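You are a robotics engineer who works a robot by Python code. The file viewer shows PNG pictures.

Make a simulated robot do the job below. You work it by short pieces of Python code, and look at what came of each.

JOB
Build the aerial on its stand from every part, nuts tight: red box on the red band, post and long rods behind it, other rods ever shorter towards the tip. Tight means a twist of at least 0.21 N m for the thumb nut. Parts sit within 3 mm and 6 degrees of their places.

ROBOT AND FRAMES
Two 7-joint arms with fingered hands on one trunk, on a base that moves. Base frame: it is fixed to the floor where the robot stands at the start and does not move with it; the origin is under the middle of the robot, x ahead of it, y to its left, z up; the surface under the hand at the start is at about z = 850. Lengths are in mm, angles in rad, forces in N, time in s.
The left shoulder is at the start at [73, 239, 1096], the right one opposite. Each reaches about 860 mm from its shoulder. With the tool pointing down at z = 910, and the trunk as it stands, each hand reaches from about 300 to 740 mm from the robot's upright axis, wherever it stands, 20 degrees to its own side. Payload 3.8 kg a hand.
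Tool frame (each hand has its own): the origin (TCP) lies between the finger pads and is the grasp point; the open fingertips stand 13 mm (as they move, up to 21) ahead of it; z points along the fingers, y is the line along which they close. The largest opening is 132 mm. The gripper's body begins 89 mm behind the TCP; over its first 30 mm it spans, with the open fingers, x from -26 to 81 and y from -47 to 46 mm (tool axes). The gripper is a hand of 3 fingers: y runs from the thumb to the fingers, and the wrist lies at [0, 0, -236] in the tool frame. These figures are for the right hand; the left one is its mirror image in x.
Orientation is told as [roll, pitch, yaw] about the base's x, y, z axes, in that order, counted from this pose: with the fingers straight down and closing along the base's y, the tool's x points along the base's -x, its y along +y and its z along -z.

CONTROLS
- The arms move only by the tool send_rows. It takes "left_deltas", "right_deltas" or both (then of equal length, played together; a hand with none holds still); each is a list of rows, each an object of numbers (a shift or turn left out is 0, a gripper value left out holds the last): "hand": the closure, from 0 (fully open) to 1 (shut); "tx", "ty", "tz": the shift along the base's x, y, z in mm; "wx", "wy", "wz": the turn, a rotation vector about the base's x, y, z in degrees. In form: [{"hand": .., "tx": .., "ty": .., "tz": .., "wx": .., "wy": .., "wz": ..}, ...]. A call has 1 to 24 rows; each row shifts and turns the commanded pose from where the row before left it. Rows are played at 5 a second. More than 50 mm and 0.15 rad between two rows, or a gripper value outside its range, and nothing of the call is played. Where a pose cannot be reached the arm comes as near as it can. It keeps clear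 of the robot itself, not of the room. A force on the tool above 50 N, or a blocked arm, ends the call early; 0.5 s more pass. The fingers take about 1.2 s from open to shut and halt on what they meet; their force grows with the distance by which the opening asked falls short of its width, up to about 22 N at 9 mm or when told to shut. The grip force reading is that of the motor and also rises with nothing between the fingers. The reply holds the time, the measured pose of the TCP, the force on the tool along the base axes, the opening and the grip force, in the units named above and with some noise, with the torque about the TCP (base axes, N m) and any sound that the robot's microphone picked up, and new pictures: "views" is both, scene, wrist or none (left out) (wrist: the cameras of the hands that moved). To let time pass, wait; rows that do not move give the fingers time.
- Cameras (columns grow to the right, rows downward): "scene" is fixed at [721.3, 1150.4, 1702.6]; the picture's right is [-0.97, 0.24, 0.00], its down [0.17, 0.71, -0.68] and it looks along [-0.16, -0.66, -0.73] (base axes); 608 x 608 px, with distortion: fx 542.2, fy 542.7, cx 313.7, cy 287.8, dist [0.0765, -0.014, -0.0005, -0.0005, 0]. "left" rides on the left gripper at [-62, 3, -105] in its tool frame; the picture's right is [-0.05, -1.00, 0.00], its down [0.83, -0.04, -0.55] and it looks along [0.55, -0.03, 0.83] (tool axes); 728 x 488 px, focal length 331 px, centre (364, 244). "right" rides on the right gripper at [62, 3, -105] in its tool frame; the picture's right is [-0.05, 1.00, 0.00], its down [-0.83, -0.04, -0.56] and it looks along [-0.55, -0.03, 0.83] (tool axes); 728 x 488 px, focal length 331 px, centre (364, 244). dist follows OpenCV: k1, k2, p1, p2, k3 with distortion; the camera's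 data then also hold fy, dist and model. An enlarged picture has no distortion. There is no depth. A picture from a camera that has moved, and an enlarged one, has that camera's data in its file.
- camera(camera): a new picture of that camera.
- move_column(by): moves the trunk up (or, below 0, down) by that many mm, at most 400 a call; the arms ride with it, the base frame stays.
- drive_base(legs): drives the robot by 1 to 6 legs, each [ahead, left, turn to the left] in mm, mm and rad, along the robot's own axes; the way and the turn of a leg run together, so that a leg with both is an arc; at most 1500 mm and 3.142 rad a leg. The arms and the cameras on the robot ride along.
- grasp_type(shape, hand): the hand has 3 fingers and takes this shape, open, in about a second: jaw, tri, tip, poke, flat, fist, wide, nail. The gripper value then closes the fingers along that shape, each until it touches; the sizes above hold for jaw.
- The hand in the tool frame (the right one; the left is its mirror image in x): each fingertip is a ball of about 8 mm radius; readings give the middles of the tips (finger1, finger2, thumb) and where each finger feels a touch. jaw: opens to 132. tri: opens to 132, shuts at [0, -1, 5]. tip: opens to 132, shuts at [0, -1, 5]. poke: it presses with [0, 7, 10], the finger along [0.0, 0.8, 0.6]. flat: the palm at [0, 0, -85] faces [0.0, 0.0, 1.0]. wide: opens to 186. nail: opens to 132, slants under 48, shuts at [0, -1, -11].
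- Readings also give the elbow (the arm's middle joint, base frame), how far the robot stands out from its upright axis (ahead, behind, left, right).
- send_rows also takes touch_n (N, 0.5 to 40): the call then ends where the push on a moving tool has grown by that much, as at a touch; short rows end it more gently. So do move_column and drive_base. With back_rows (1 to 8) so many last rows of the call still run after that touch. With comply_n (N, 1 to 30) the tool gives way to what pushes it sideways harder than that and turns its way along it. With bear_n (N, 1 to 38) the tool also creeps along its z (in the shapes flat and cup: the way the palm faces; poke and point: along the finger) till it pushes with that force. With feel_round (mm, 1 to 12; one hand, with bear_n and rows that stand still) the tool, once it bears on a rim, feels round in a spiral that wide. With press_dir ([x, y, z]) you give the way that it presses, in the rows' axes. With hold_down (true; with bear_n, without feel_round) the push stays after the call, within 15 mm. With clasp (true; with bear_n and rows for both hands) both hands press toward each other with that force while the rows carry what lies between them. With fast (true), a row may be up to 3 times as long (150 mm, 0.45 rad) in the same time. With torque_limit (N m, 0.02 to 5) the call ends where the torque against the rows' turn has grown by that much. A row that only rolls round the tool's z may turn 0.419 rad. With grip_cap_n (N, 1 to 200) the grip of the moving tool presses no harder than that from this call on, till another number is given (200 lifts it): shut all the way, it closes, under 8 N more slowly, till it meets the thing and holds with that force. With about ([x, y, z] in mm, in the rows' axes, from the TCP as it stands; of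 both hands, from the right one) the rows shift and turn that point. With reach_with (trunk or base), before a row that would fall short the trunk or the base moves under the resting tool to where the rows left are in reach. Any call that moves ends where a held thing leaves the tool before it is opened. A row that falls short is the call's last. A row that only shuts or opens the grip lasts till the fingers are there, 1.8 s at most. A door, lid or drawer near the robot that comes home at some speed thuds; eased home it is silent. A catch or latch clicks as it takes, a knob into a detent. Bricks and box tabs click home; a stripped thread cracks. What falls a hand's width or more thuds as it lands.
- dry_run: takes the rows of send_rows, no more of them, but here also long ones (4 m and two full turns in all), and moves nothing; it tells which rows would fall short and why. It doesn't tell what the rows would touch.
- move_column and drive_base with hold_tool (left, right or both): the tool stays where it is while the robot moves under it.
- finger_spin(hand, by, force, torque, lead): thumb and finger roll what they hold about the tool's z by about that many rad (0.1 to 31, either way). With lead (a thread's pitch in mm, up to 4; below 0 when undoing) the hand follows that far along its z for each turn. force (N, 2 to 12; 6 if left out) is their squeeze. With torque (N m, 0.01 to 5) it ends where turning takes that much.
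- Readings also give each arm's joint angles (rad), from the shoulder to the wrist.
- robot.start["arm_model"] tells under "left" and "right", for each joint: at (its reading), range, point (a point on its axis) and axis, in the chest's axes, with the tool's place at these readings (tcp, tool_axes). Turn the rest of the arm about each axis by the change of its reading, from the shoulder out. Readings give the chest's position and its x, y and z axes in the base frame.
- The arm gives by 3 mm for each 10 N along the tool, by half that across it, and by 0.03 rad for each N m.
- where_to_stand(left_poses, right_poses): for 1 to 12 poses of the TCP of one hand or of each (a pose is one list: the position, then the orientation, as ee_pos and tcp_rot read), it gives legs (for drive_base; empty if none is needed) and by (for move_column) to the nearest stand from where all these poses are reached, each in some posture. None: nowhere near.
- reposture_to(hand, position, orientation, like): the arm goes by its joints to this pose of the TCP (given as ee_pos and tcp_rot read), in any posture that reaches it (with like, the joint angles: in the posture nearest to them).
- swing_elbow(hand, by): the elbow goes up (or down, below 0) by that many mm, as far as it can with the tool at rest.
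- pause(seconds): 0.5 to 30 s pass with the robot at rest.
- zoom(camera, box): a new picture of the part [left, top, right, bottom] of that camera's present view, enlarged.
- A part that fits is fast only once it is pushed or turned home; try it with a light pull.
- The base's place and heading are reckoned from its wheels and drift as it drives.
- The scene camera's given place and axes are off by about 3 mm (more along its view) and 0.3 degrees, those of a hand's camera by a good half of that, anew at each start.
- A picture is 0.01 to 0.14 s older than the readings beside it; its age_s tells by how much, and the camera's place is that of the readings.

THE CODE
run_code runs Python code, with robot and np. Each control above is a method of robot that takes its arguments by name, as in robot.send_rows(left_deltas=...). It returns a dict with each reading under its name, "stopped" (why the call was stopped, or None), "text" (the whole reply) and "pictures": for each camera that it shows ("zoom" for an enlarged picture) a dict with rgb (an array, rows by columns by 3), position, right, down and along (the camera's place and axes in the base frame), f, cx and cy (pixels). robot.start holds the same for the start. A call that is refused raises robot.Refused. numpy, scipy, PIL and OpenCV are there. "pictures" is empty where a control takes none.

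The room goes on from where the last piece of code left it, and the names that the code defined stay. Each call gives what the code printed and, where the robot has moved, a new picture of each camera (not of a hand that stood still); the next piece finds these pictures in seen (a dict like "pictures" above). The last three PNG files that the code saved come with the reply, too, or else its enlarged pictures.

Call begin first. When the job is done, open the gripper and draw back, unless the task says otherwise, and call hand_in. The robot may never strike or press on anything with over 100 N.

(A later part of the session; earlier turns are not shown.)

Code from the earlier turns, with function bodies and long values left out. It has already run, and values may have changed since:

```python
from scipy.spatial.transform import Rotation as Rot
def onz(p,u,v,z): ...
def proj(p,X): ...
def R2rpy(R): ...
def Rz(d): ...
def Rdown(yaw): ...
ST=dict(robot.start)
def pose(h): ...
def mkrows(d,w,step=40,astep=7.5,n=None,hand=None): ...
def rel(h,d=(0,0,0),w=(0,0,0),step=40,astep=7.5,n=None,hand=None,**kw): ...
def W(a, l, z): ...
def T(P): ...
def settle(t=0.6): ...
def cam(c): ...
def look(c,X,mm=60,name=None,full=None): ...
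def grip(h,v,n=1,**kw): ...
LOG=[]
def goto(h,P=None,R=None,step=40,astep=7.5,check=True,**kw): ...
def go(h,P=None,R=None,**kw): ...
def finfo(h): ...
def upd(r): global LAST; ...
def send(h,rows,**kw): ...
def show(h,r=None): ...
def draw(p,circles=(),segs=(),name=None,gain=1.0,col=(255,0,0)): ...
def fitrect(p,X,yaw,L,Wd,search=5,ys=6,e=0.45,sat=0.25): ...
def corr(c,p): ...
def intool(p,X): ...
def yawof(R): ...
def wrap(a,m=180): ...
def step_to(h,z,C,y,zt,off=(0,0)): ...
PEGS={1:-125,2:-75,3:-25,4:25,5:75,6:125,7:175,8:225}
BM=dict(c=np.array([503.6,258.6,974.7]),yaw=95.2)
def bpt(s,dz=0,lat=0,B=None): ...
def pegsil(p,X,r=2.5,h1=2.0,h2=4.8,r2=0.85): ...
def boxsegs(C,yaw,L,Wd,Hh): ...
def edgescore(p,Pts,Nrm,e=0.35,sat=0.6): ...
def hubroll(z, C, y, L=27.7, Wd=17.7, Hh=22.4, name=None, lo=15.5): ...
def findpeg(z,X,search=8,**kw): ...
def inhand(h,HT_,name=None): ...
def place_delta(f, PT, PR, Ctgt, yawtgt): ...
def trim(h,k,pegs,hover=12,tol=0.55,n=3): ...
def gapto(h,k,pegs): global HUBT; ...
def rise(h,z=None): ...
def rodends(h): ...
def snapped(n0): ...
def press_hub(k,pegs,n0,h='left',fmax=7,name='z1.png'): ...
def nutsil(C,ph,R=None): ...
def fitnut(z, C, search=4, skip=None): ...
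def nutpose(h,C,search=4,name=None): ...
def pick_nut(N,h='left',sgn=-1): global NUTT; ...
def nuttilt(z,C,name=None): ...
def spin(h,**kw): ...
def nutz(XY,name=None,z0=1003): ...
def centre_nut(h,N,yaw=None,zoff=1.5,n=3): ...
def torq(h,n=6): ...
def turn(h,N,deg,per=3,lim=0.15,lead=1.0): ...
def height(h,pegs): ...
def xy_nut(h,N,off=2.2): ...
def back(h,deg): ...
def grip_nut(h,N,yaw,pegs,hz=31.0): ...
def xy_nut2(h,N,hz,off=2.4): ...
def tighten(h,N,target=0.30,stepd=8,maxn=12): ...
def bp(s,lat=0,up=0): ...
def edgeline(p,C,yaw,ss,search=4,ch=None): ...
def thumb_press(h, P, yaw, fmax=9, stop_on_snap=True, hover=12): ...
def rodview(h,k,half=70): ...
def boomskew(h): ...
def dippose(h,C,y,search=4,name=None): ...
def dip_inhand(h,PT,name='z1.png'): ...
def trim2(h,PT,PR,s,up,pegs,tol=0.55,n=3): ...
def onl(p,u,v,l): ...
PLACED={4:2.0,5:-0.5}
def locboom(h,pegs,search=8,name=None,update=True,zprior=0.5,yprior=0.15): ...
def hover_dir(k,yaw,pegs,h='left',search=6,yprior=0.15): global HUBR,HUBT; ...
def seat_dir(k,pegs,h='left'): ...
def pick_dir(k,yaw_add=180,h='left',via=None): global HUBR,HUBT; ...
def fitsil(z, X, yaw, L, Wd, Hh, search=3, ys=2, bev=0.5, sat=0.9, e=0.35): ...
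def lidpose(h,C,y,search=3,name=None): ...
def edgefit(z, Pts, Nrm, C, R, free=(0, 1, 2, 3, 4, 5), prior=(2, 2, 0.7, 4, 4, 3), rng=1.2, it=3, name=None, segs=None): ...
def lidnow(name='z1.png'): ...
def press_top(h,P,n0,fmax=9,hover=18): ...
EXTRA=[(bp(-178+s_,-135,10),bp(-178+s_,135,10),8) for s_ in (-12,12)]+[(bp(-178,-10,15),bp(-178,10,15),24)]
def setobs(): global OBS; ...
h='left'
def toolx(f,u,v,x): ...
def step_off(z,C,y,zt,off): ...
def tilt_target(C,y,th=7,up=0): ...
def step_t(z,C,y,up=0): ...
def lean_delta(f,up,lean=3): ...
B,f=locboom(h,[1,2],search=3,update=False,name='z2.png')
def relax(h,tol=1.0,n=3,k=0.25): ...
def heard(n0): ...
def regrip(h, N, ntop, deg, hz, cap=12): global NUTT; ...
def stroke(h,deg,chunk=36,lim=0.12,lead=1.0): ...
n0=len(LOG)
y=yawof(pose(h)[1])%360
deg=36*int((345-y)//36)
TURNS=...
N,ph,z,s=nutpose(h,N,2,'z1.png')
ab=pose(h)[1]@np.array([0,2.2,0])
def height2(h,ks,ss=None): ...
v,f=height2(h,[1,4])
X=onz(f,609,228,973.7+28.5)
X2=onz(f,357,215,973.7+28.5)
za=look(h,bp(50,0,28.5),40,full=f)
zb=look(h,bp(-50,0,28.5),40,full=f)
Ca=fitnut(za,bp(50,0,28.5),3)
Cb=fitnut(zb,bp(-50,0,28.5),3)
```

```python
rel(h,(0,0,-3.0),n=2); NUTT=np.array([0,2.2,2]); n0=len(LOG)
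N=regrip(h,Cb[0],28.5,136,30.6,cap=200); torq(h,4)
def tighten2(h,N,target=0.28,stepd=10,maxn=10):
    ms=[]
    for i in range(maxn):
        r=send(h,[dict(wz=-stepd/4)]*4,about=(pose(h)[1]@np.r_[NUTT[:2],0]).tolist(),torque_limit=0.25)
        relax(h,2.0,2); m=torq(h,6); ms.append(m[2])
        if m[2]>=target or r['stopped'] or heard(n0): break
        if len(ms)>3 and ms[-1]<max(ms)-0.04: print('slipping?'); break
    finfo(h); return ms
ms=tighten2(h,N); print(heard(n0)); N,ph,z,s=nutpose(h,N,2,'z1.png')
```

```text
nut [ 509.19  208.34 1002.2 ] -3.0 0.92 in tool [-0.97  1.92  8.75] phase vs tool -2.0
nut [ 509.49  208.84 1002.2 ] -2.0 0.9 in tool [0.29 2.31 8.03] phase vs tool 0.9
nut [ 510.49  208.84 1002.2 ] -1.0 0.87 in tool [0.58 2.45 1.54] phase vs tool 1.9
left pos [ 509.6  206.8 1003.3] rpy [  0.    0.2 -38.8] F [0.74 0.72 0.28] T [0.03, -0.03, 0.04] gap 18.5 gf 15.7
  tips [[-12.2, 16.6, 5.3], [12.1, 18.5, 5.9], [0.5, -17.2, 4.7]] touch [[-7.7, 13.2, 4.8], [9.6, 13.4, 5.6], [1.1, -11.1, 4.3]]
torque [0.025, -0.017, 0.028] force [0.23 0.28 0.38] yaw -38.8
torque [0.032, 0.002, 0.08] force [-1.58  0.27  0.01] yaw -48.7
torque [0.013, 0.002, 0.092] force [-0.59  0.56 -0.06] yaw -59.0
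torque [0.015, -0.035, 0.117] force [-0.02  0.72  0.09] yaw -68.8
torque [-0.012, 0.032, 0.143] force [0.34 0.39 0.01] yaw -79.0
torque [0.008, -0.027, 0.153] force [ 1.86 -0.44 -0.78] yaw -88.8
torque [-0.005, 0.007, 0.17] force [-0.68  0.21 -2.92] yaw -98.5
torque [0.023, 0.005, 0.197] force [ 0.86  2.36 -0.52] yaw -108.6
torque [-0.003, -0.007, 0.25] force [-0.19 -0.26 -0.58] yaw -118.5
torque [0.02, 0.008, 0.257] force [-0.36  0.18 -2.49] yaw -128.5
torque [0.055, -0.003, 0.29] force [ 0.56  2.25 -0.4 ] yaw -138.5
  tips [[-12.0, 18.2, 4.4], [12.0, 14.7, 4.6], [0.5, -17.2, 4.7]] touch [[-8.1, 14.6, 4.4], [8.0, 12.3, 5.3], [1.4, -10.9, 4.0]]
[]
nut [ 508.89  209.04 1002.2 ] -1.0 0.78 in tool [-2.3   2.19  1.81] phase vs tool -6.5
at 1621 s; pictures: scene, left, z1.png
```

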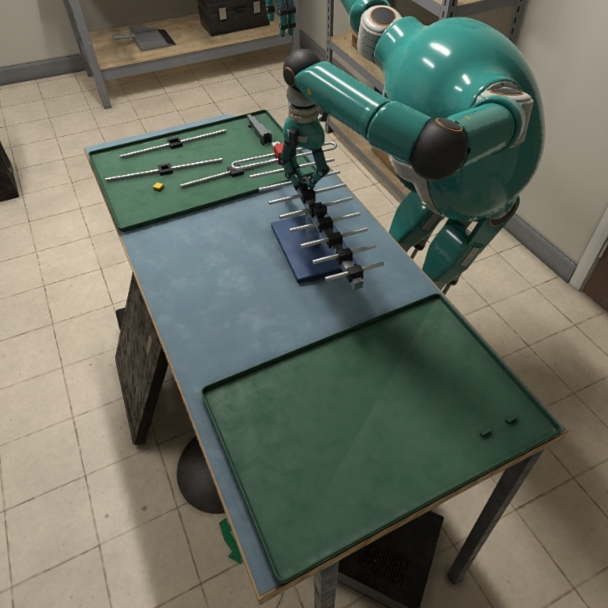

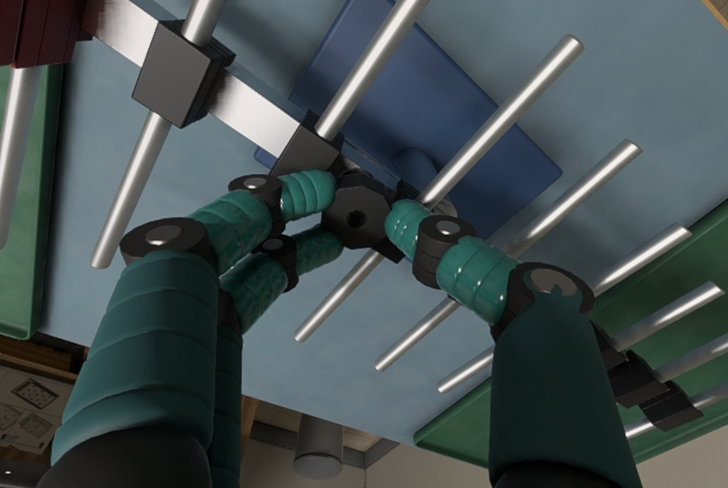

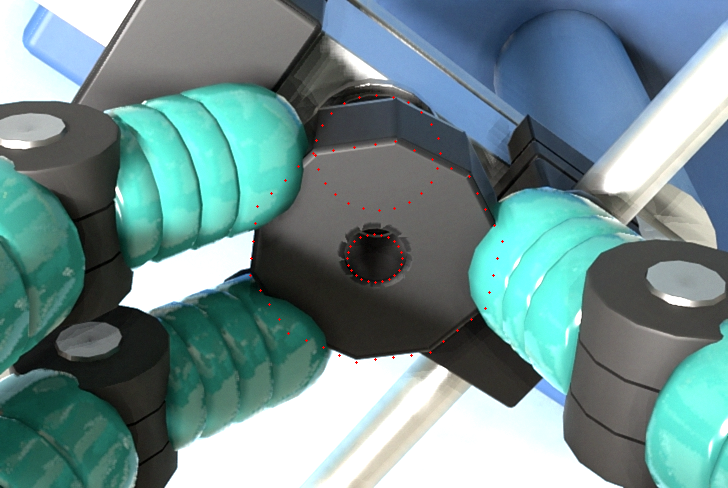

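```python
send(h,[dict(wz=1.5)]*2,about=(pose(h)[1]@np.r_[NUTT[:2],0]).tolist())
send(h,[dict(hand=0.78),{}]); rel(h,(0,0,25),step=5,hand=0.75); settle(); print(heard(n0))
N,ph,z,s=nutpose(h,N,3); NR=N.copy(); PHR=ph
NL=bp(50,0,28.5); goto(h,np.r_[NL[:2],1030],Rdown(300),step=20); settle()
NL,ph,z,s=nutpose(h,NL,3,'z1.png'); PHL=ph
yy=320+wrap(ph-320,36); goto(h,np.r_[(NL-Rdown(yy)@[0.3,2.2,0])[:2],1006.5],Rdown(yy-6),step=6,touch_n=3); settle()
NUTT=np.array([0.3,2.2,2]); NL=regrip(h,NL,28.5,6,30.6,cap=200); torq(h,4)
```

```text
[]
nut [ 508.79  209.34 1002.2 ] 0.0 0.97 in tool [-2.25  2.89 27.28] phase vs tool -7.9
nut [ 497.97  307.04 1002.2 ] 12.0 0.88 in tool [-0.43  1.59 29.07] phase vs tool 0.3
nut [ 498.07  309.54 1002.2 ] 12.0 0.97 in tool [2.1  2.28 8.38] phase vs tool -0.3
nut [ 498.47  309.04 1002.2 ] 13.0 0.96 in tool [0.14 2.54 8.41] phase vs tool 0.7
nut [ 498.97  309.14 1002.2 ] 14.0 0.9 in tool [-0.03  2.6   0.72] phase vs tool 1.6
left pos [ 498.   306.  1002.4] rpy [ -0.1   0.  -23.5] F [ 0.59 -0.61 -0.11] T [0.04, -0.01, 0.04] gap 17.2 gf 15.4
  tips [[-12.3, 17.4, 5.1], [11.6, 18.5, 4.7], [0.4, -16.9, 3.9]] touch [[-8.6, 11.7, 5.0], [9.7, 13.9, 5.4], [0.9, -11.6, 4.1]]
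torque [0.015, 0.015, 0.028] force [ 0.36 -1.    0.1 ] yaw -23.5
at 1640 s; pictures: scene, left, z1.png
```

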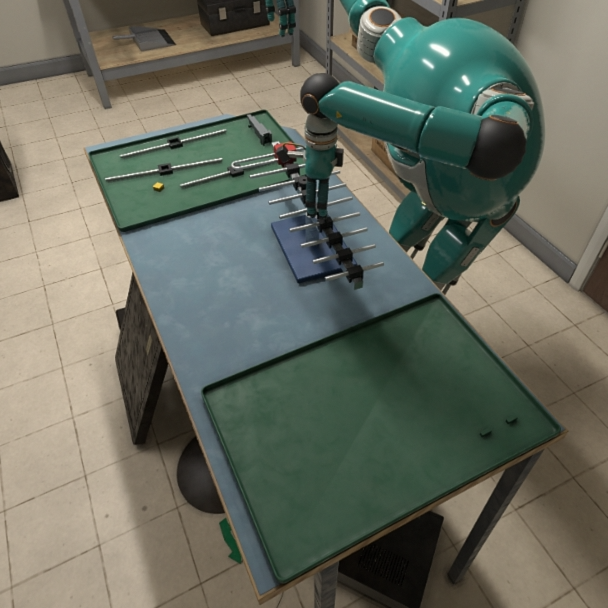

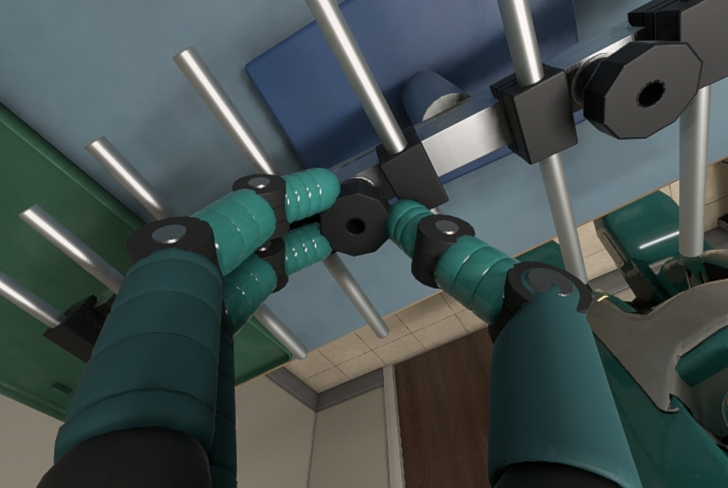

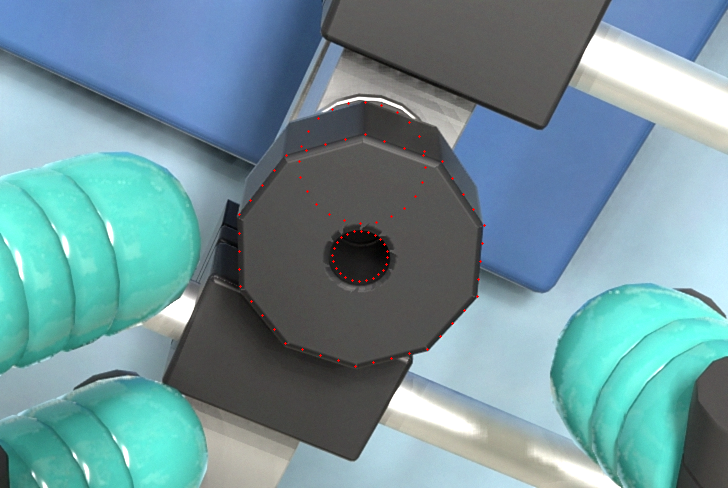

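```python
n0=len(LOG)
for i in range(8):
    r=send(h,[dict(wz=-1.75)]*4,about=(pose(h)[1]@np.r_[NUTT[:2],0]).tolist(),torque_limit=0.25)
    relax(h,2.0,2); m=torq(h,6); NL,ph,z,s=nutpose(h,NL,2)
    if m[2]>=0.28 or r['stopped'] or heard(n0): break
finfo(h); print(heard(n0)); draw(z,segs=nutsil(NL,ph),name='z1.png',gain=2);
```

```text
torque [0.018, 0.002, 0.253] force [ 0.79 -0.5  -0.01] yaw -30.1
nut [ 498.57  307.94 1002.2 ] -20.0 0.84 in tool [0.42 2.62 1.21] phase vs tool 10.3
torque [0.023, 0.005, 0.205] force [ 0.44 -0.42 -0.15] yaw -37.4
nut [ 498.07  308.44 1002.2 ] 15.0 0.81 in tool [2.09 2.49 1.76] phase vs tool 16.3
torque [0.053, -0.01, 0.302] force [ 0.28 -1.03  0.08] yaw -44.2
nut [ 498.87  308.94 1002.2 ] 7.0 0.76 in tool [2.72 2.12 1.81] phase vs tool 15.2
  tips [[-12.6, 13.3, 4.0], [12.4, 19.1, 4.6], [0.3, -15.5, 3.7]] touch [[-6.8, 11.0, 4.2], [9.1, 15.3, 5.4], [1.7, -10.9, 4.0]]
[]
at 1656 s; pictures: scene, left, z1.png
```

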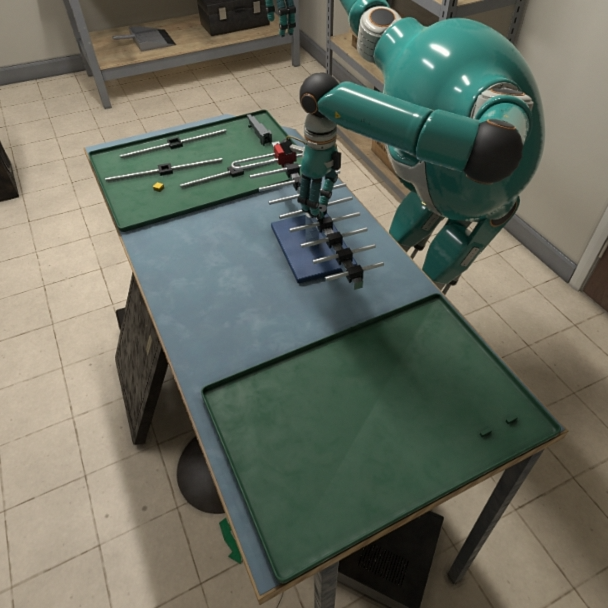

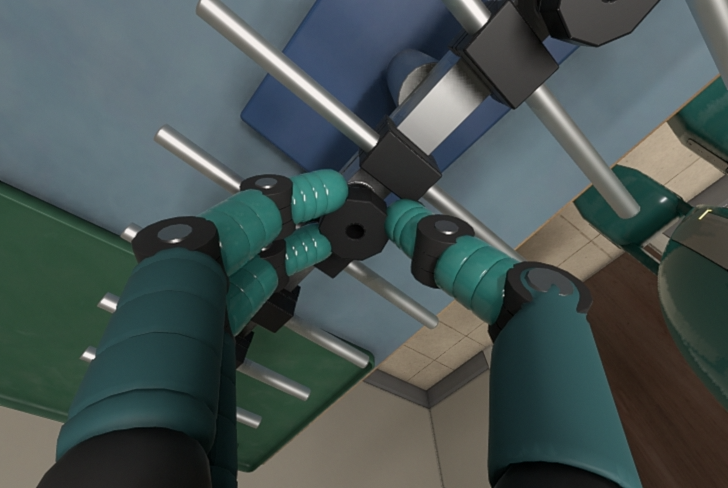

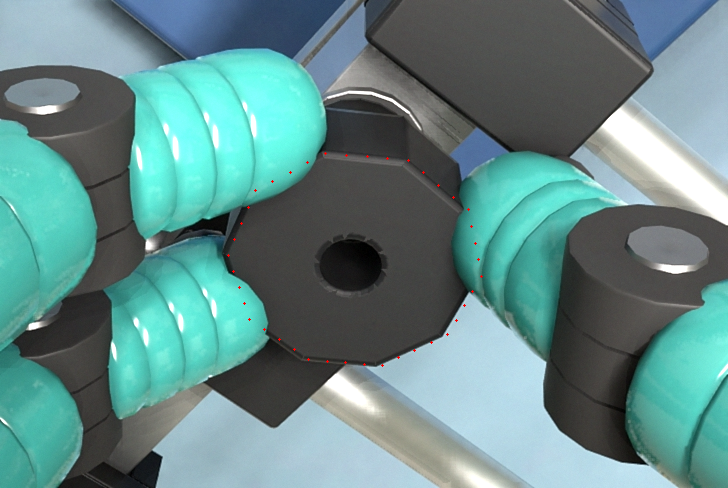

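```python
send(h,[dict(wz=1.5)]*2,about=(pose(h)[1]@np.r_[NUTT[:2],0]).tolist())
send(h,[dict(hand=0.78),{}]); rel(h,(0,0,25),step=5,hand=0.75); settle(); print(heard(n0))
NL,PHL,z,s=nutpose(h,NL,3)
rise(h,1090); goto(h,W(470,330,1100),Rdown(260),step=30); upd(robot.grasp_type(shape='jaw',hand='left')); send(h,[dict(hand=0.7)],grip_cap_n=200)
h='right'; show(h); print(ST[h+'_joint angles'], ST[h+'_shape'])
f=cam(h); PC=np.array([535+14*0.974,-247+14*0.228,869.]); print(proj(f,PC)); z=look(h,PC,130,'z1.png',full=f)
```

```text
[]
nut [ 498.27  309.04 1002.2 ] 0.0 0.88 in tool [ 1.93  2.54 27.12] phase vs tool 5.8
right pos [ 457.2 -303.9 1120.5] rpy [ 0.2  0.1 12.8] F [-0.07  0.16  0.11] T [0.0, 0.03, -0.01] gap 78.1 gf 0.0
[1.869, 2.108, -0.796, 2.096, 2.241, -1.972, -0.904] jaw
[401.75 189.14]
at 1666 s; pictures: scene, left, z1.png
```

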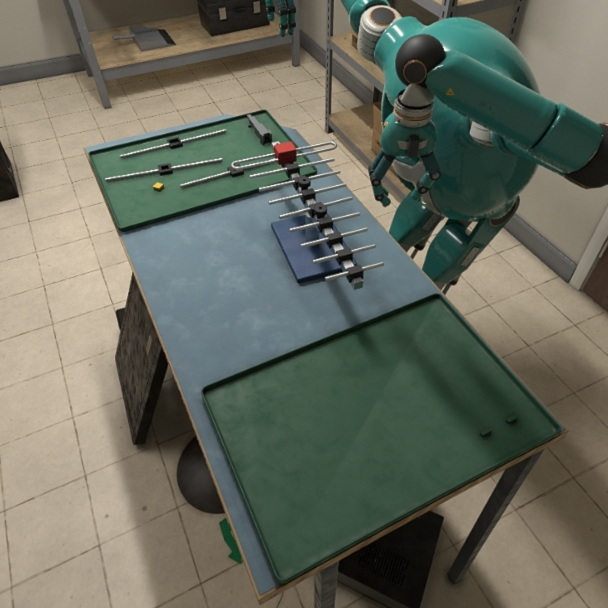

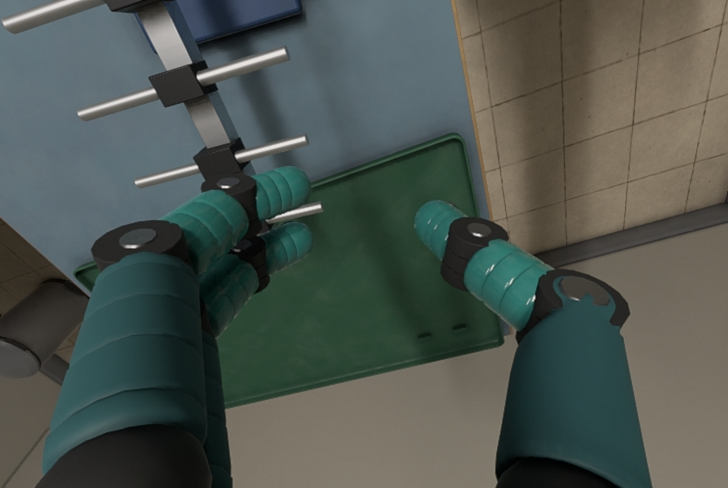

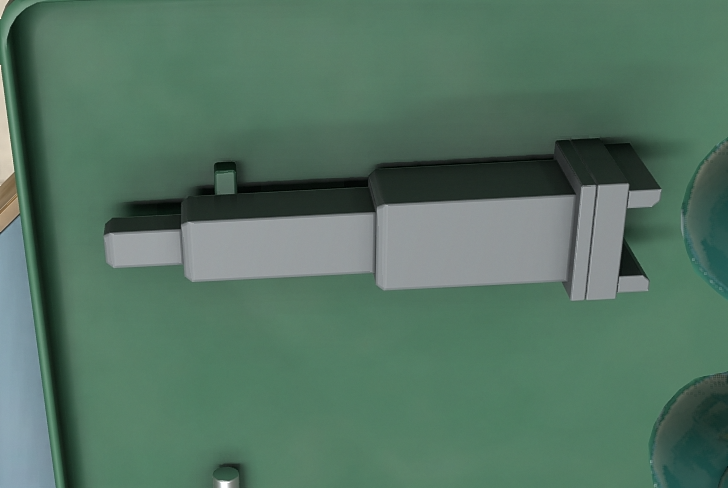

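```python
zP=z
for nm,uv,zz_ in [('24a',(378,207),881.5),('24b',(571,196),881.5),('24c',(569,280),881.5),('24d',(380,289),881.5),('fa',(581,186),885.5),('fb',(628,184),885.5),('fc',(617,298),885.5),('fd',(573,299),885.5),('t1',(107,234),874.5),('t2',(111,267),874.5)]:
    X=onz(zP,*uv,zz_); print(nm,X,np.round(T(X),1))
ea=np.array([np.cos(np.radians(13.2)),np.sin(np.radians(13.2)),0]); el=np.array([-ea[1],ea[0],0]); ez=np.array([0,0,1.])
def tiltR(xdir_h,alpha):
    # tool pointing down and toward +xdir_h by alpha, camera side (tool +x) toward xdir_h
    a=np.radians(alpha); zt=np.sin(a)*xdir_h-np.cos(a)*ez; xt=np.cos(a)*xdir_h+np.sin(a)*ez; return np.stack([xt,np.cross(zt,xt),zt],1)
Rp=tiltR(el,30); print(Rp, np.degrees(R2rpy(Rp)))
es=Rz(BM['yaw'])@[1,0,0]; Rq=tiltR(-es,-60); print(Rq,np.degrees(R2rpy(Rq)))
```

```text
24a [ 532.78 -245.3   881.5 ] [ 462.7 -360.5  881.5]
24b [ 521.71 -198.    881.5 ] [ 462.7 -311.9  881.5]
24c [ 544.2  -191.26  881.5 ] [ 486.1 -310.5  881.5]
24d [ 555.02 -239.33  881.5 ] [ 485.7 -359.7  881.5]
fa [ 517.3  -197.75  885.5 ] [ 458.5 -310.7  885.5]
fb [ 514.84 -186.41  885.5 ] [ 458.7 -299.   885.5]
fc [ 545.34 -178.79  885.5 ] [ 490.1 -298.6  885.5]
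fd [ 547.54 -190.    885.5 ] [ 489.7 -310.   885.5]
t1 [ 554.77 -311.81  874.5 ] [ 468.9 -430.3  874.5]
t2 [ 563.93 -309.49  874.5 ] [ 478.4 -430.1  874.5]
[[-0.2   0.97 -0.11]
 [ 0.84  0.23  0.49]
 [ 0.5   0.   -0.87]] [  0.   30.  -76.8]
[[ 0.06 -0.99 -0.11]
 [-0.5  -0.13  0.86]
 [-0.87 -0.   -0.5 ]] [  0.   -60.    97.25]
at 1666 s; pictures: none, as the robot has not moved
```

```python
def pathrows(h,wps,step=45,astep=8):
    p,R=pose(h); rows=[]
    for P,Rn in wps:
        d=np.array(P)-p; w=np.degrees(Rot.from_matrix(Rn@R.T).as_rotvec()); rows+=mkrows(d,w,n=max(1,int(np.ceil(max(np.linalg.norm(d)/150,np.linalg.norm(w)/30))))); p,R=np.array(P),Rn
    return rows
PF=W(474.3,-298.7,869.5)   # flange bottom centre
Gp=PF-40*el+1.5*ez-4.5*Rp[:,2]
R45=tiltR(el,40); Rm=R45@Rot.from_euler('z',-90,degrees=True).as_matrix(); print('mid camera side',Rm[:,0]@ea)
Hs=W(480,-330,1060); Gq=bp(-236,0,40)-4.5*Rq[:,2]
wps=[(Gp+[0,0,110],Rp),(Gp,Rp),(Hs,R45),(Hs,Rm),(Gq+[0,0,50]-60*es,Rq),(Gq+[0,0,30],Rq),(Gq,Rq)]
rows=pathrows('right',wps); print(len(rows)); t=robot.dry_run(right_deltas=rows); print(t['text'])
```

```text
mid camera side -0.9999999999999999
15
every row is in reach
right fingertips at the last pose, as now bent (base frame): [[488.0, 13.0, 1003.0], [486.0, 25.0, 1024.0], [582.0, 30.0, 1014.0]]
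at 1666 s; pictures: scene
```

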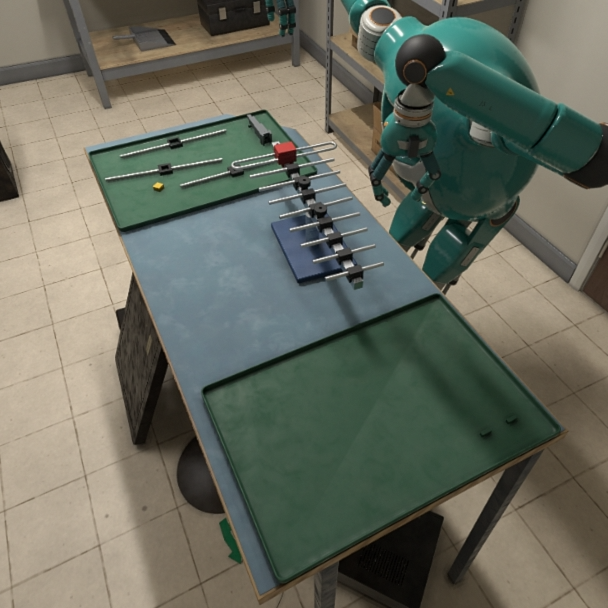

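```python
h='right'; send(h,[dict(hand=0.70)],grip_cap_n=200)
go(h,Gp+[0,0,150],Rp,step=30); f1=cam(h); z1=look(h,PF-55*el,130,full=f1)
go(h,Gp+[0,0,45],Rp,step=20); settle(); show(h); print(ST[h+'_joint angles'])
def postsegs(C,R):
    S=[]
    def box(w,z0,z1):
        c=[(w,w),(-w,w),(-w,-w),(w,-w)]
        for i in range(4):
            a,b=c[i],c[(i+1)%4]; S.extend([((*a,z0),(*b,z0)),((*a,z1),(*b,z1)),((*a,z0),(*a,z1))])
    box(16,0,12); box(12,12,62); box(8.5,62,112); box(5,112,132)
    return [(C+R@np.array(a),C+R@np.array(b)) for a,b in S]
RP=np.stack([ez,np.cross(-el,ez),-el],1)
f=cam(h); z=look(h,PF-35*el,110,full=f); draw(z,segs=postsegs(PF,RP),name='z1.png'); draw(z1,segs=postsegs(PF,RP),name='z2.png');
```

```text
right pos [ 539.5 -223.9  919.5] rpy [  0.3  30.  -76.8] F [0.16 0.4  0.19] T [0.0, 0.0, 0.03] gap 39.3 gf 0.1
[1.358, 1.99, -1.124, 2.032, 2.351, -1.105, 0.216]
at 1673 s; pictures: scene, right, z1.png, z2.png
```

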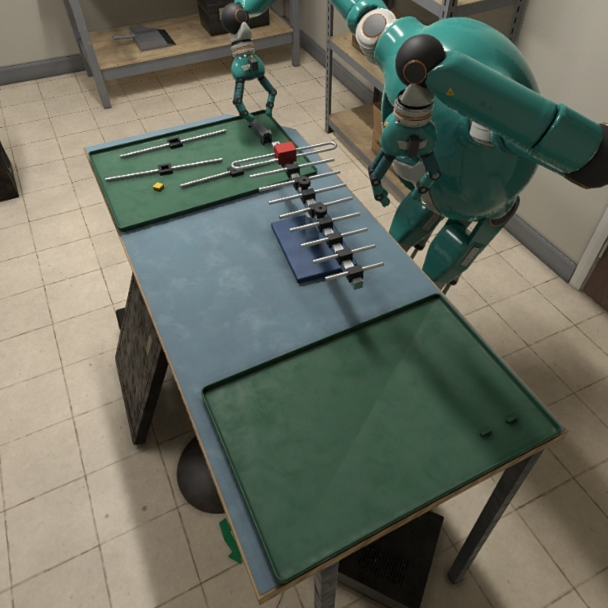

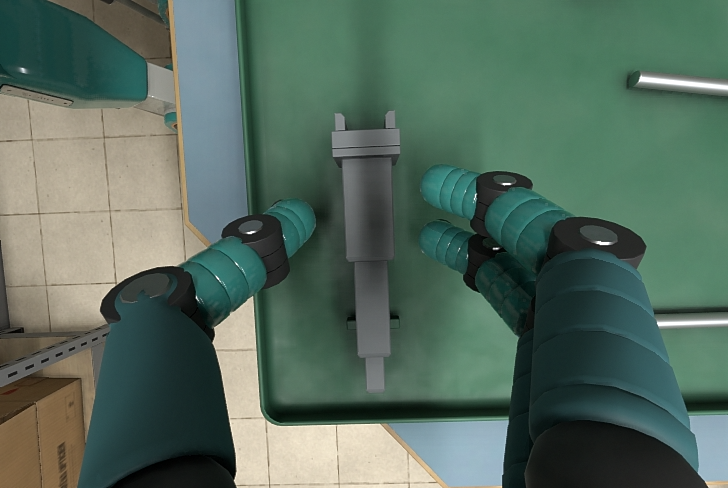

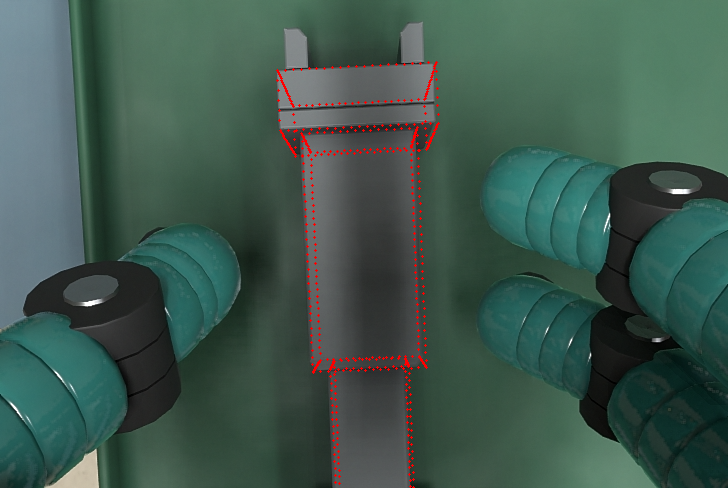

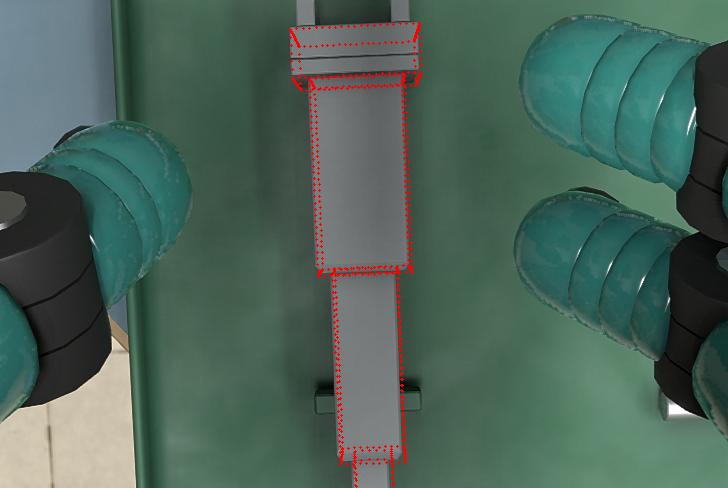

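```python
PF=PF-0.4*ea; Gp=PF-40*el+1.5*ez-4.5*Rp[:,2]
send(h,[dict(hand=0.74)]); r=goto(h,Gp,Rp,step=3,touch_n=3); settle(); show(h)
f=cam(h); z=look(h,PF-25*el,90,full=f); draw(z,segs=postsegs(PF,RP),name='z2.png')
if not r['stopped']:
    grip(h,1.0,2); settle(); show(h); finfo(h)
    p,R=cam(h)['tool']; PT=R.T@(PF-p); PR=R.T@RP
    rel(h,(0,0,40),step=5); settle(); show(h); finfo(h)
    f=cam(h); p,R=f['tool']; z=look(h,p+R@PT-25*el,90,full=f); draw(z,segs=postsegs(p+R@PT,R@PR),name='z1.png'); print(PT)
```

```text
right pos [ 539.1 -222.4  875.6] rpy [ -0.1  30.3 -76.9] F [-0.33  0.12  0.23] T [0.04, 0.05, -0.03] gap 33.6 gf 0.1
right pos [ 539.2 -222.4  875.5] rpy [ -0.1  30.3 -76.9] F [-0.09 -0.1  -0.21] T [0.0, -0.02, 0.01] gap 20.6 gf 21.7
  tips [[12.0, 16.8, 5.0], [-11.8, 16.2, 5.3], [0.0, -18.3, 3.2]] touch [[11.7, 11.4, 4.4], [-10.7, 11.0, 4.9], [-0.1, -12.4, 3.3]]
right pos [ 540.  -223.2  915.1] rpy [ -0.2  30.3 -76.9] F [-0.07 -0.05 -0.6 ] T [0.0, 0.0, 0.01] gap 20.6 gf 22.2
  tips [[12.0, 16.8, 5.0], [-11.8, 16.2, 5.3], [0.0, -18.3, 3.2]] touch [[12.2, 11.5, 4.5], [-10.7, 10.6, 5.0], [0.2, -13.2, 3.1]]
[33.39 -0.76 26.57]
at 1682 s; pictures: scene, right, z2.png, z1.png
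```

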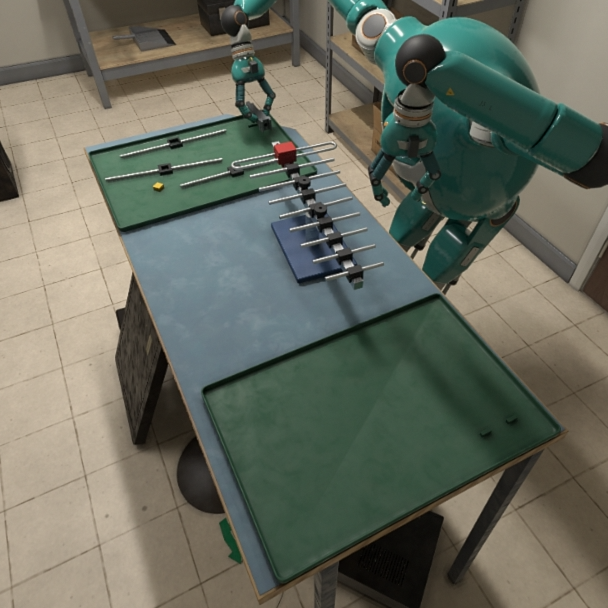

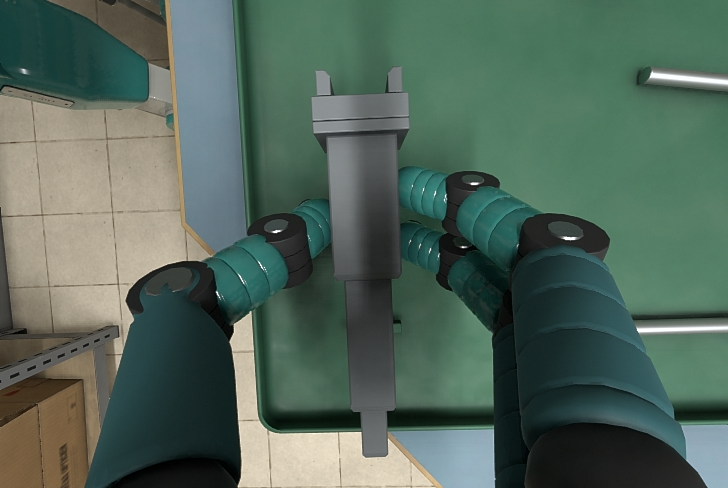

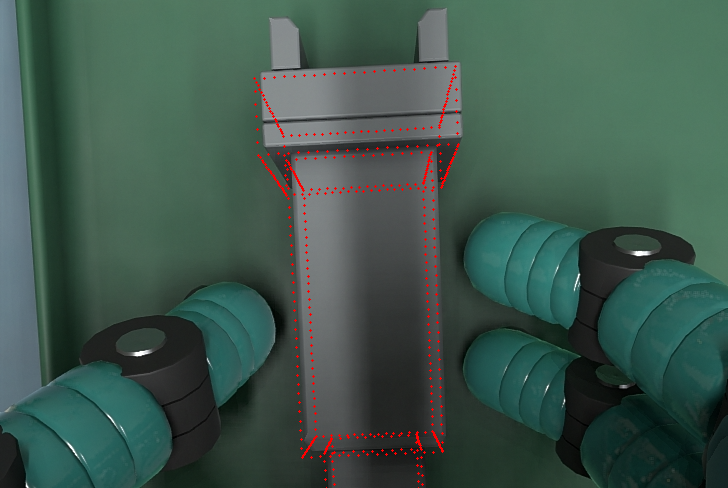

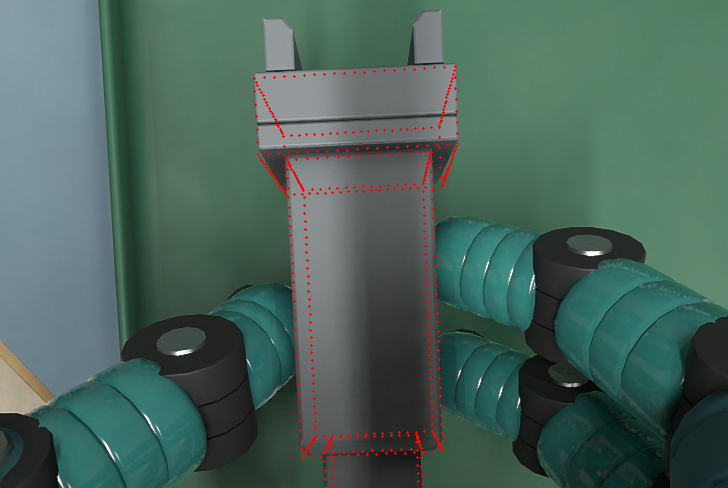

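```python
PT=PT+PR@np.array([0,-0.1,-0.5])
goto(h,Hs,R45,step=20,astep=5); goto(h,Hs,Rm,astep=6); print(ST[h+'_joint angles'])
def post_target(up,back=0):
    es=Rz(BM['yaw'])@[1,0,0]; xb=-es  # the face that lay on top now looks toward the rear
    Rb=np.stack([xb,np.cross(ez,xb),ez],1); Rn=Rb@PR.T
    return bp(-236-back,0,up)-Rn@PT,Rn
P,Rn=post_target(50,70); print(np.degrees(R2rpy(Rn)),P)
goto(h,P,Rn,step=20,astep=5); settle(); show(h); finfo(h); print(ST[h+'_joint angles'])
P,Rn=post_target(35,0); goto(h,P,Rn,step=10); settle(); show(h)
f=cam(h); p,R=f['tool']; z=look(h,bp(-236,0,22),85,full=f); draw(z,segs=postsegs(p+R@PT,R@PR)[:24]+[(bp(-254,-9,0),bp(-254,9,0)),(bp(-254,-9,0),bp(-200,-9,0)),(bp(-254,9,0),bp(-200,9,0))],circles=[(bp(-236),5),(bp(-236,0,8),2)],name='z1.png');
```

```text
[1.52, 2.011, -0.962, 1.861, 2.602, -1.415, -1.281]
[  0.18 -59.82  96.89] [ 542.25  -51.83 1066.42]
right pos [ 541.6  -52.5 1066.9] rpy [  0.2 -59.9  96.9] F [ 0.23  0.24 -0.43] T [0.0, -0.01, -0.03] gap 21.0 gf 22.2
  tips [[12.0, 16.8, 5.0], [-12.0, 16.9, 5.1], [-0.1, -18.8, 3.5]] touch [[12.6, 11.2, 5.0], [-11.3, 10.7, 5.5], [-0.3, -13.0, 3.8]]
[1.522, 1.819, -0.967, 2.084, 2.735, -0.883, -2.686]
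right pos [ 534.4   17.9 1053.2] rpy [  0.2 -59.9  96.8] F [ 0.14  0.17 -0.57] T [0.03, -0.03, -0.01] gap 21.0 gf 21.6
at 1695 s; pictures: scene, right, z1.png
```

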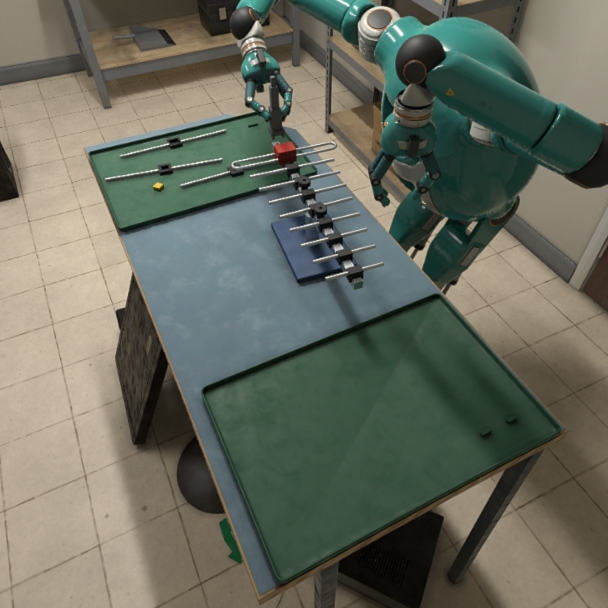

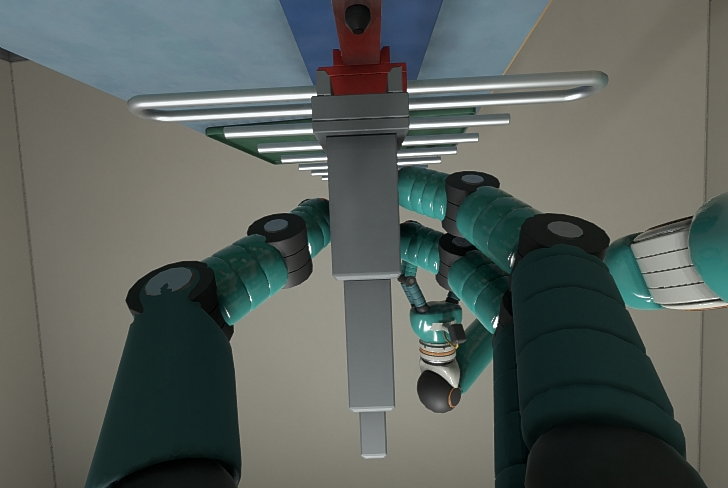

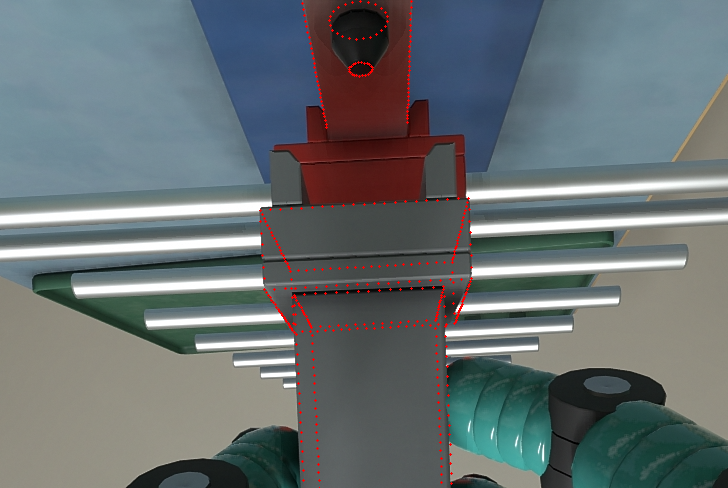

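```python
P,Rn=post_target(14,0); goto(h,P,Rn,step=4,touch_n=3); settle(); show(h)
f=cam(h); p,R=f['tool']; z=look(h,bp(-240,0,6),50,full=f); C=p+R@PT; Rb=R@PR
legs=[(C+Rb@np.array(a),C+Rb@np.array(b)) for s in (-1,1) for a,b in [((16,s*9.5,0),(16,s*9.5,-8)),((16,s*14,0),(16,s*14,-8)),((16,s*9.5,-6),(-16,s*9.5,-6))]]
draw(z,segs=postsegs(C,Rb)[:12]+legs+[(bp(-254,-9,0),bp(-254,9,0)),(bp(-254,-9,0),bp(-200,-9,0)),(bp(-254,9,0),bp(-200,9,0))],circles=[(bp(-236),5),(bp(-236,0,8),2)],name='z1.png',gain=1.4); draw(z,name='z2.png',gain=1.6)
print(Rz(BM['yaw']).T@(C-bp(-236)))
```

```text
right pos [ 531.7   16.2 1029. ] rpy [  0.2 -59.9  96.8] F [ 0.2  -0.2  -0.44] T [0.0, -0.03, -0.02] gap 21.0 gf 21.9
[-0.08  1.9  12.67]
at 1697 s; pictures: scene, right, z1.png, z2.png
```

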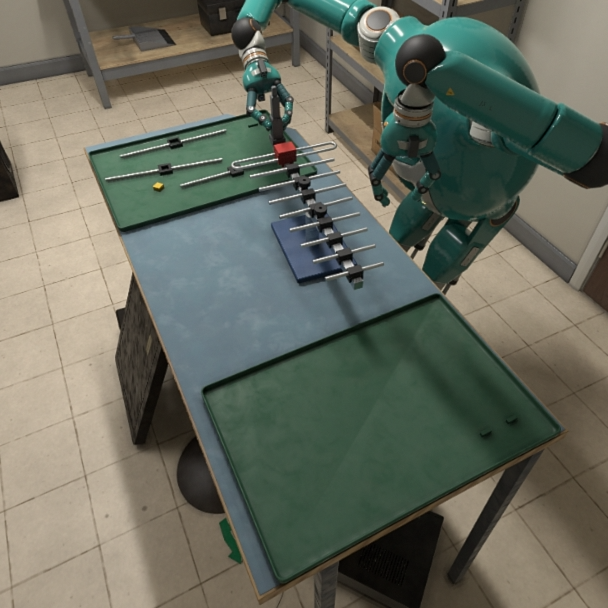

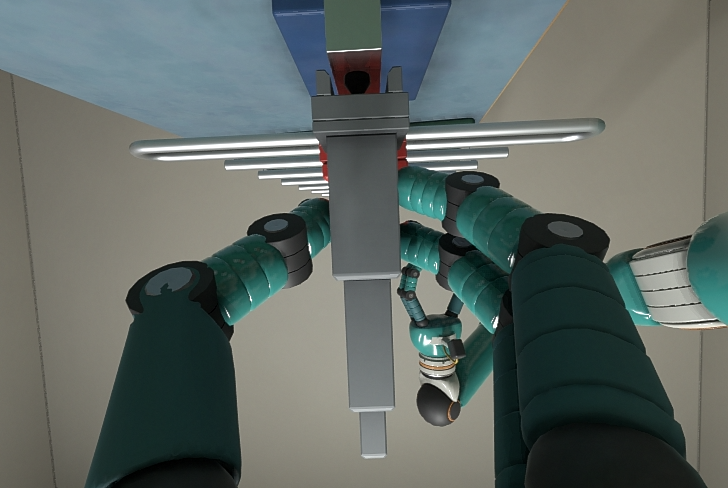

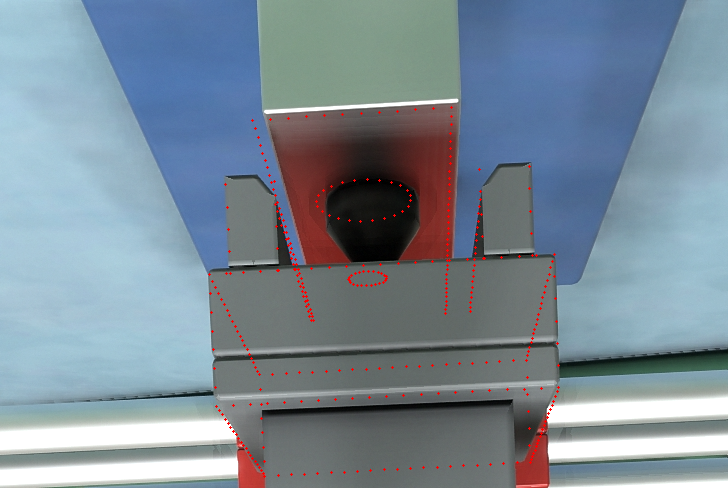

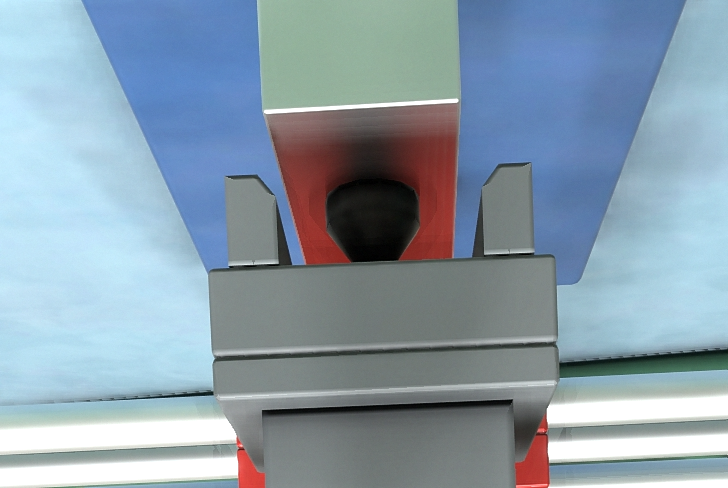

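```python
def postview(name='z1.png'):
    f=cam(h); p,R=f['tool']; z=look(h,bp(-240,0,4),50,full=f); C=p+R@PT; Rb=R@PR
    draw(z,segs=[(C+Rb@np.array([16,0,0]),C+Rb@np.array([16,0,-C[2]+973.7-10]))]+[(bp(-254,-9,0),bp(-254,9,0))],name=name,gain=1.5); print(Rz(BM['yaw']).T@(C-bp(-236))); return z
elat=Rz(BM['yaw'])@[0,1,0]
rel(h,-1.05*elat,n=2); settle(); postview('z2.png'); n0=len(LOG); z0=pose(h)[0][2]
r=rel(h,(0,0,-17),step=1,touch_n=4); settle(); show(h); finfo(h); print(pose(h)[0][2]-z0); postview(); print(heard(n0))
```

```text
[-0.18  1.85 12.77]
  > heard : snap
STOPPED: stopped in row 16 (right hand): the force on the tool changed by as much as was asked; the commanded pose now 
right pos [ 532.7   20.3 1016.5] rpy [ -0.4 -59.3  97.3] F [0.14 4.15 0.6 ] T [0.02, -0.02, -0.01] gap 21.0 gf 22.0
  tips [[12.0, 16.8, 5.0], [-12.0, 16.9, 5.1], [-0.1, -18.8, 3.5]] touch [[11.7, 11.0, 5.3], [-11.1, 11.1, 5.4], [0.0, -13.2, 2.2]]
-12.599999999999909
[1.62 0.57 0.14]
['heard: snap']
at 1702 s; pictures: scene, right, z2.png, z1.png
```

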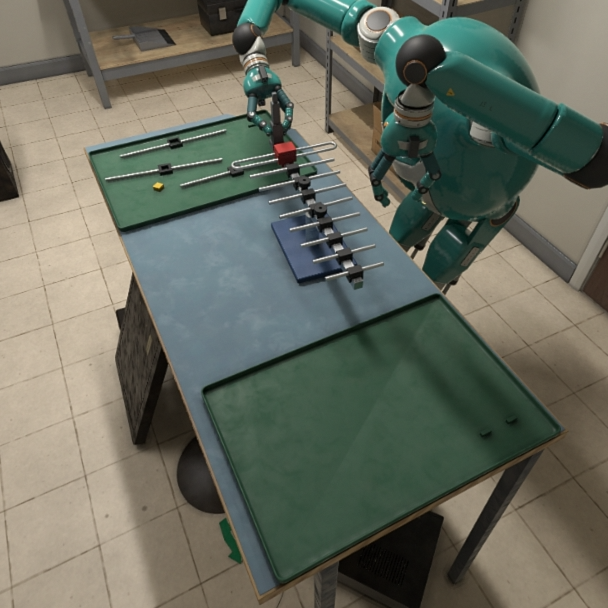

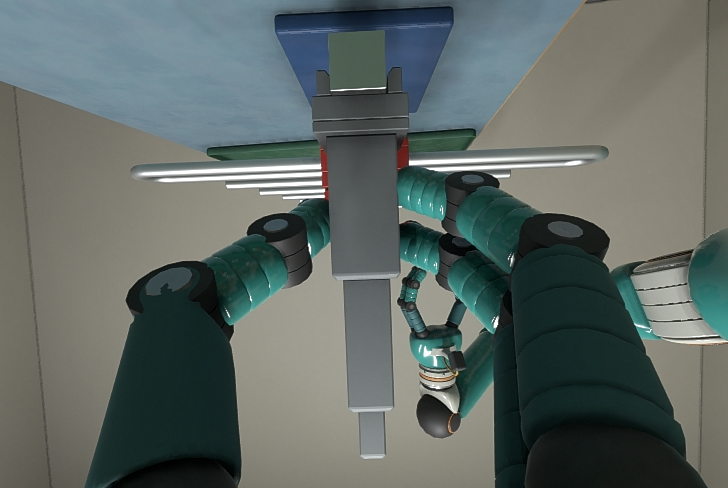

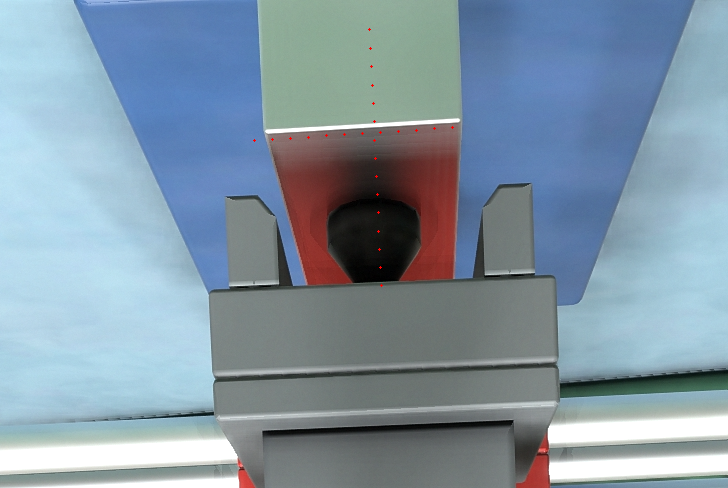

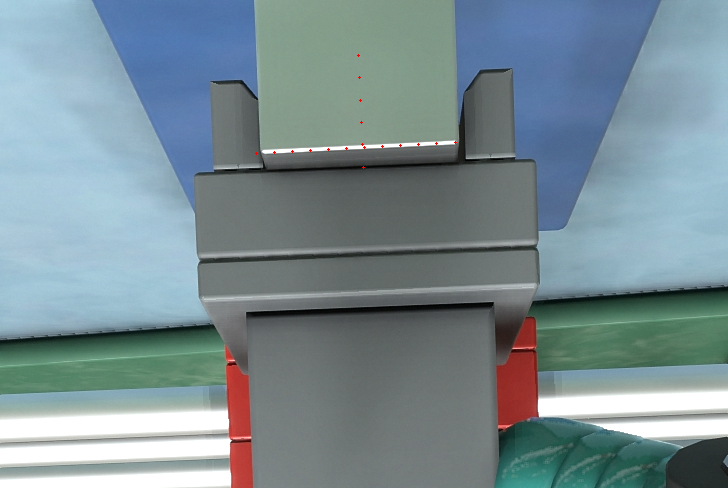

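```python
rel(h,0.8*es,n=1); grip(h,0.68,2); settle(); show(h); finfo(h)
r=rel(h,-70*es+[0,0,15],step=8,touch_n=3); settle(); show(h); print(heard(n0))
f=cam(h); C0=bp(-236); RB0=np.stack([-es,np.cross(ez,-es),ez],1); z=look(h,bp(-236,0,62),170,full=f); draw(z,segs=postsegs(C0,RB0),name='z1.png',gain=1.2)
EXTRA=EXTRA+[(bp(-236,0,0),bp(-236,0,130),18)]; setobs()
goto(h,Hs+[0,0,20],Rm,step=25,astep=6); goto(h,Hs+[0,0,20],Rdown(13),astep=6); settle(); show(h); print(ST[h+'_joint angles'])
zs=look('scene',bp(-236,0,60),260,'z2.png')
```

```text
right pos [ 532.6   18.7 1016.2] rpy [ -0.3 -59.2  97.3] F [-0.41  0.08  0.1 ] T [0.0, -0.04, 0.0] gap 41.8 gf 0.1
  tips [[11.3, 29.1, 4.9], [-11.9, 28.9, 4.5], [0.1, -30.1, 3.8]] touch None
right pos [ 540.6  -50.5 1032.5] rpy [ -0.3 -59.4  97.2] F [ 0.07 -0.03  0.01] T [-0.01, 0.03, 0.0] gap 41.8 gf 0.0
['heard: snap']
right pos [ 542.9 -211.5 1079.9] rpy [ 0.   0.1 13.1] F [ 0.27 -0.26  0.21] T [-0.01, -0.01, 0.05] gap 41.9 gf 0.1
[1.799, 1.656, -0.771, 1.99, 2.03, -1.95, -0.658]
at 1714 s; pictures: scene, right, z1.png, z2.png
```

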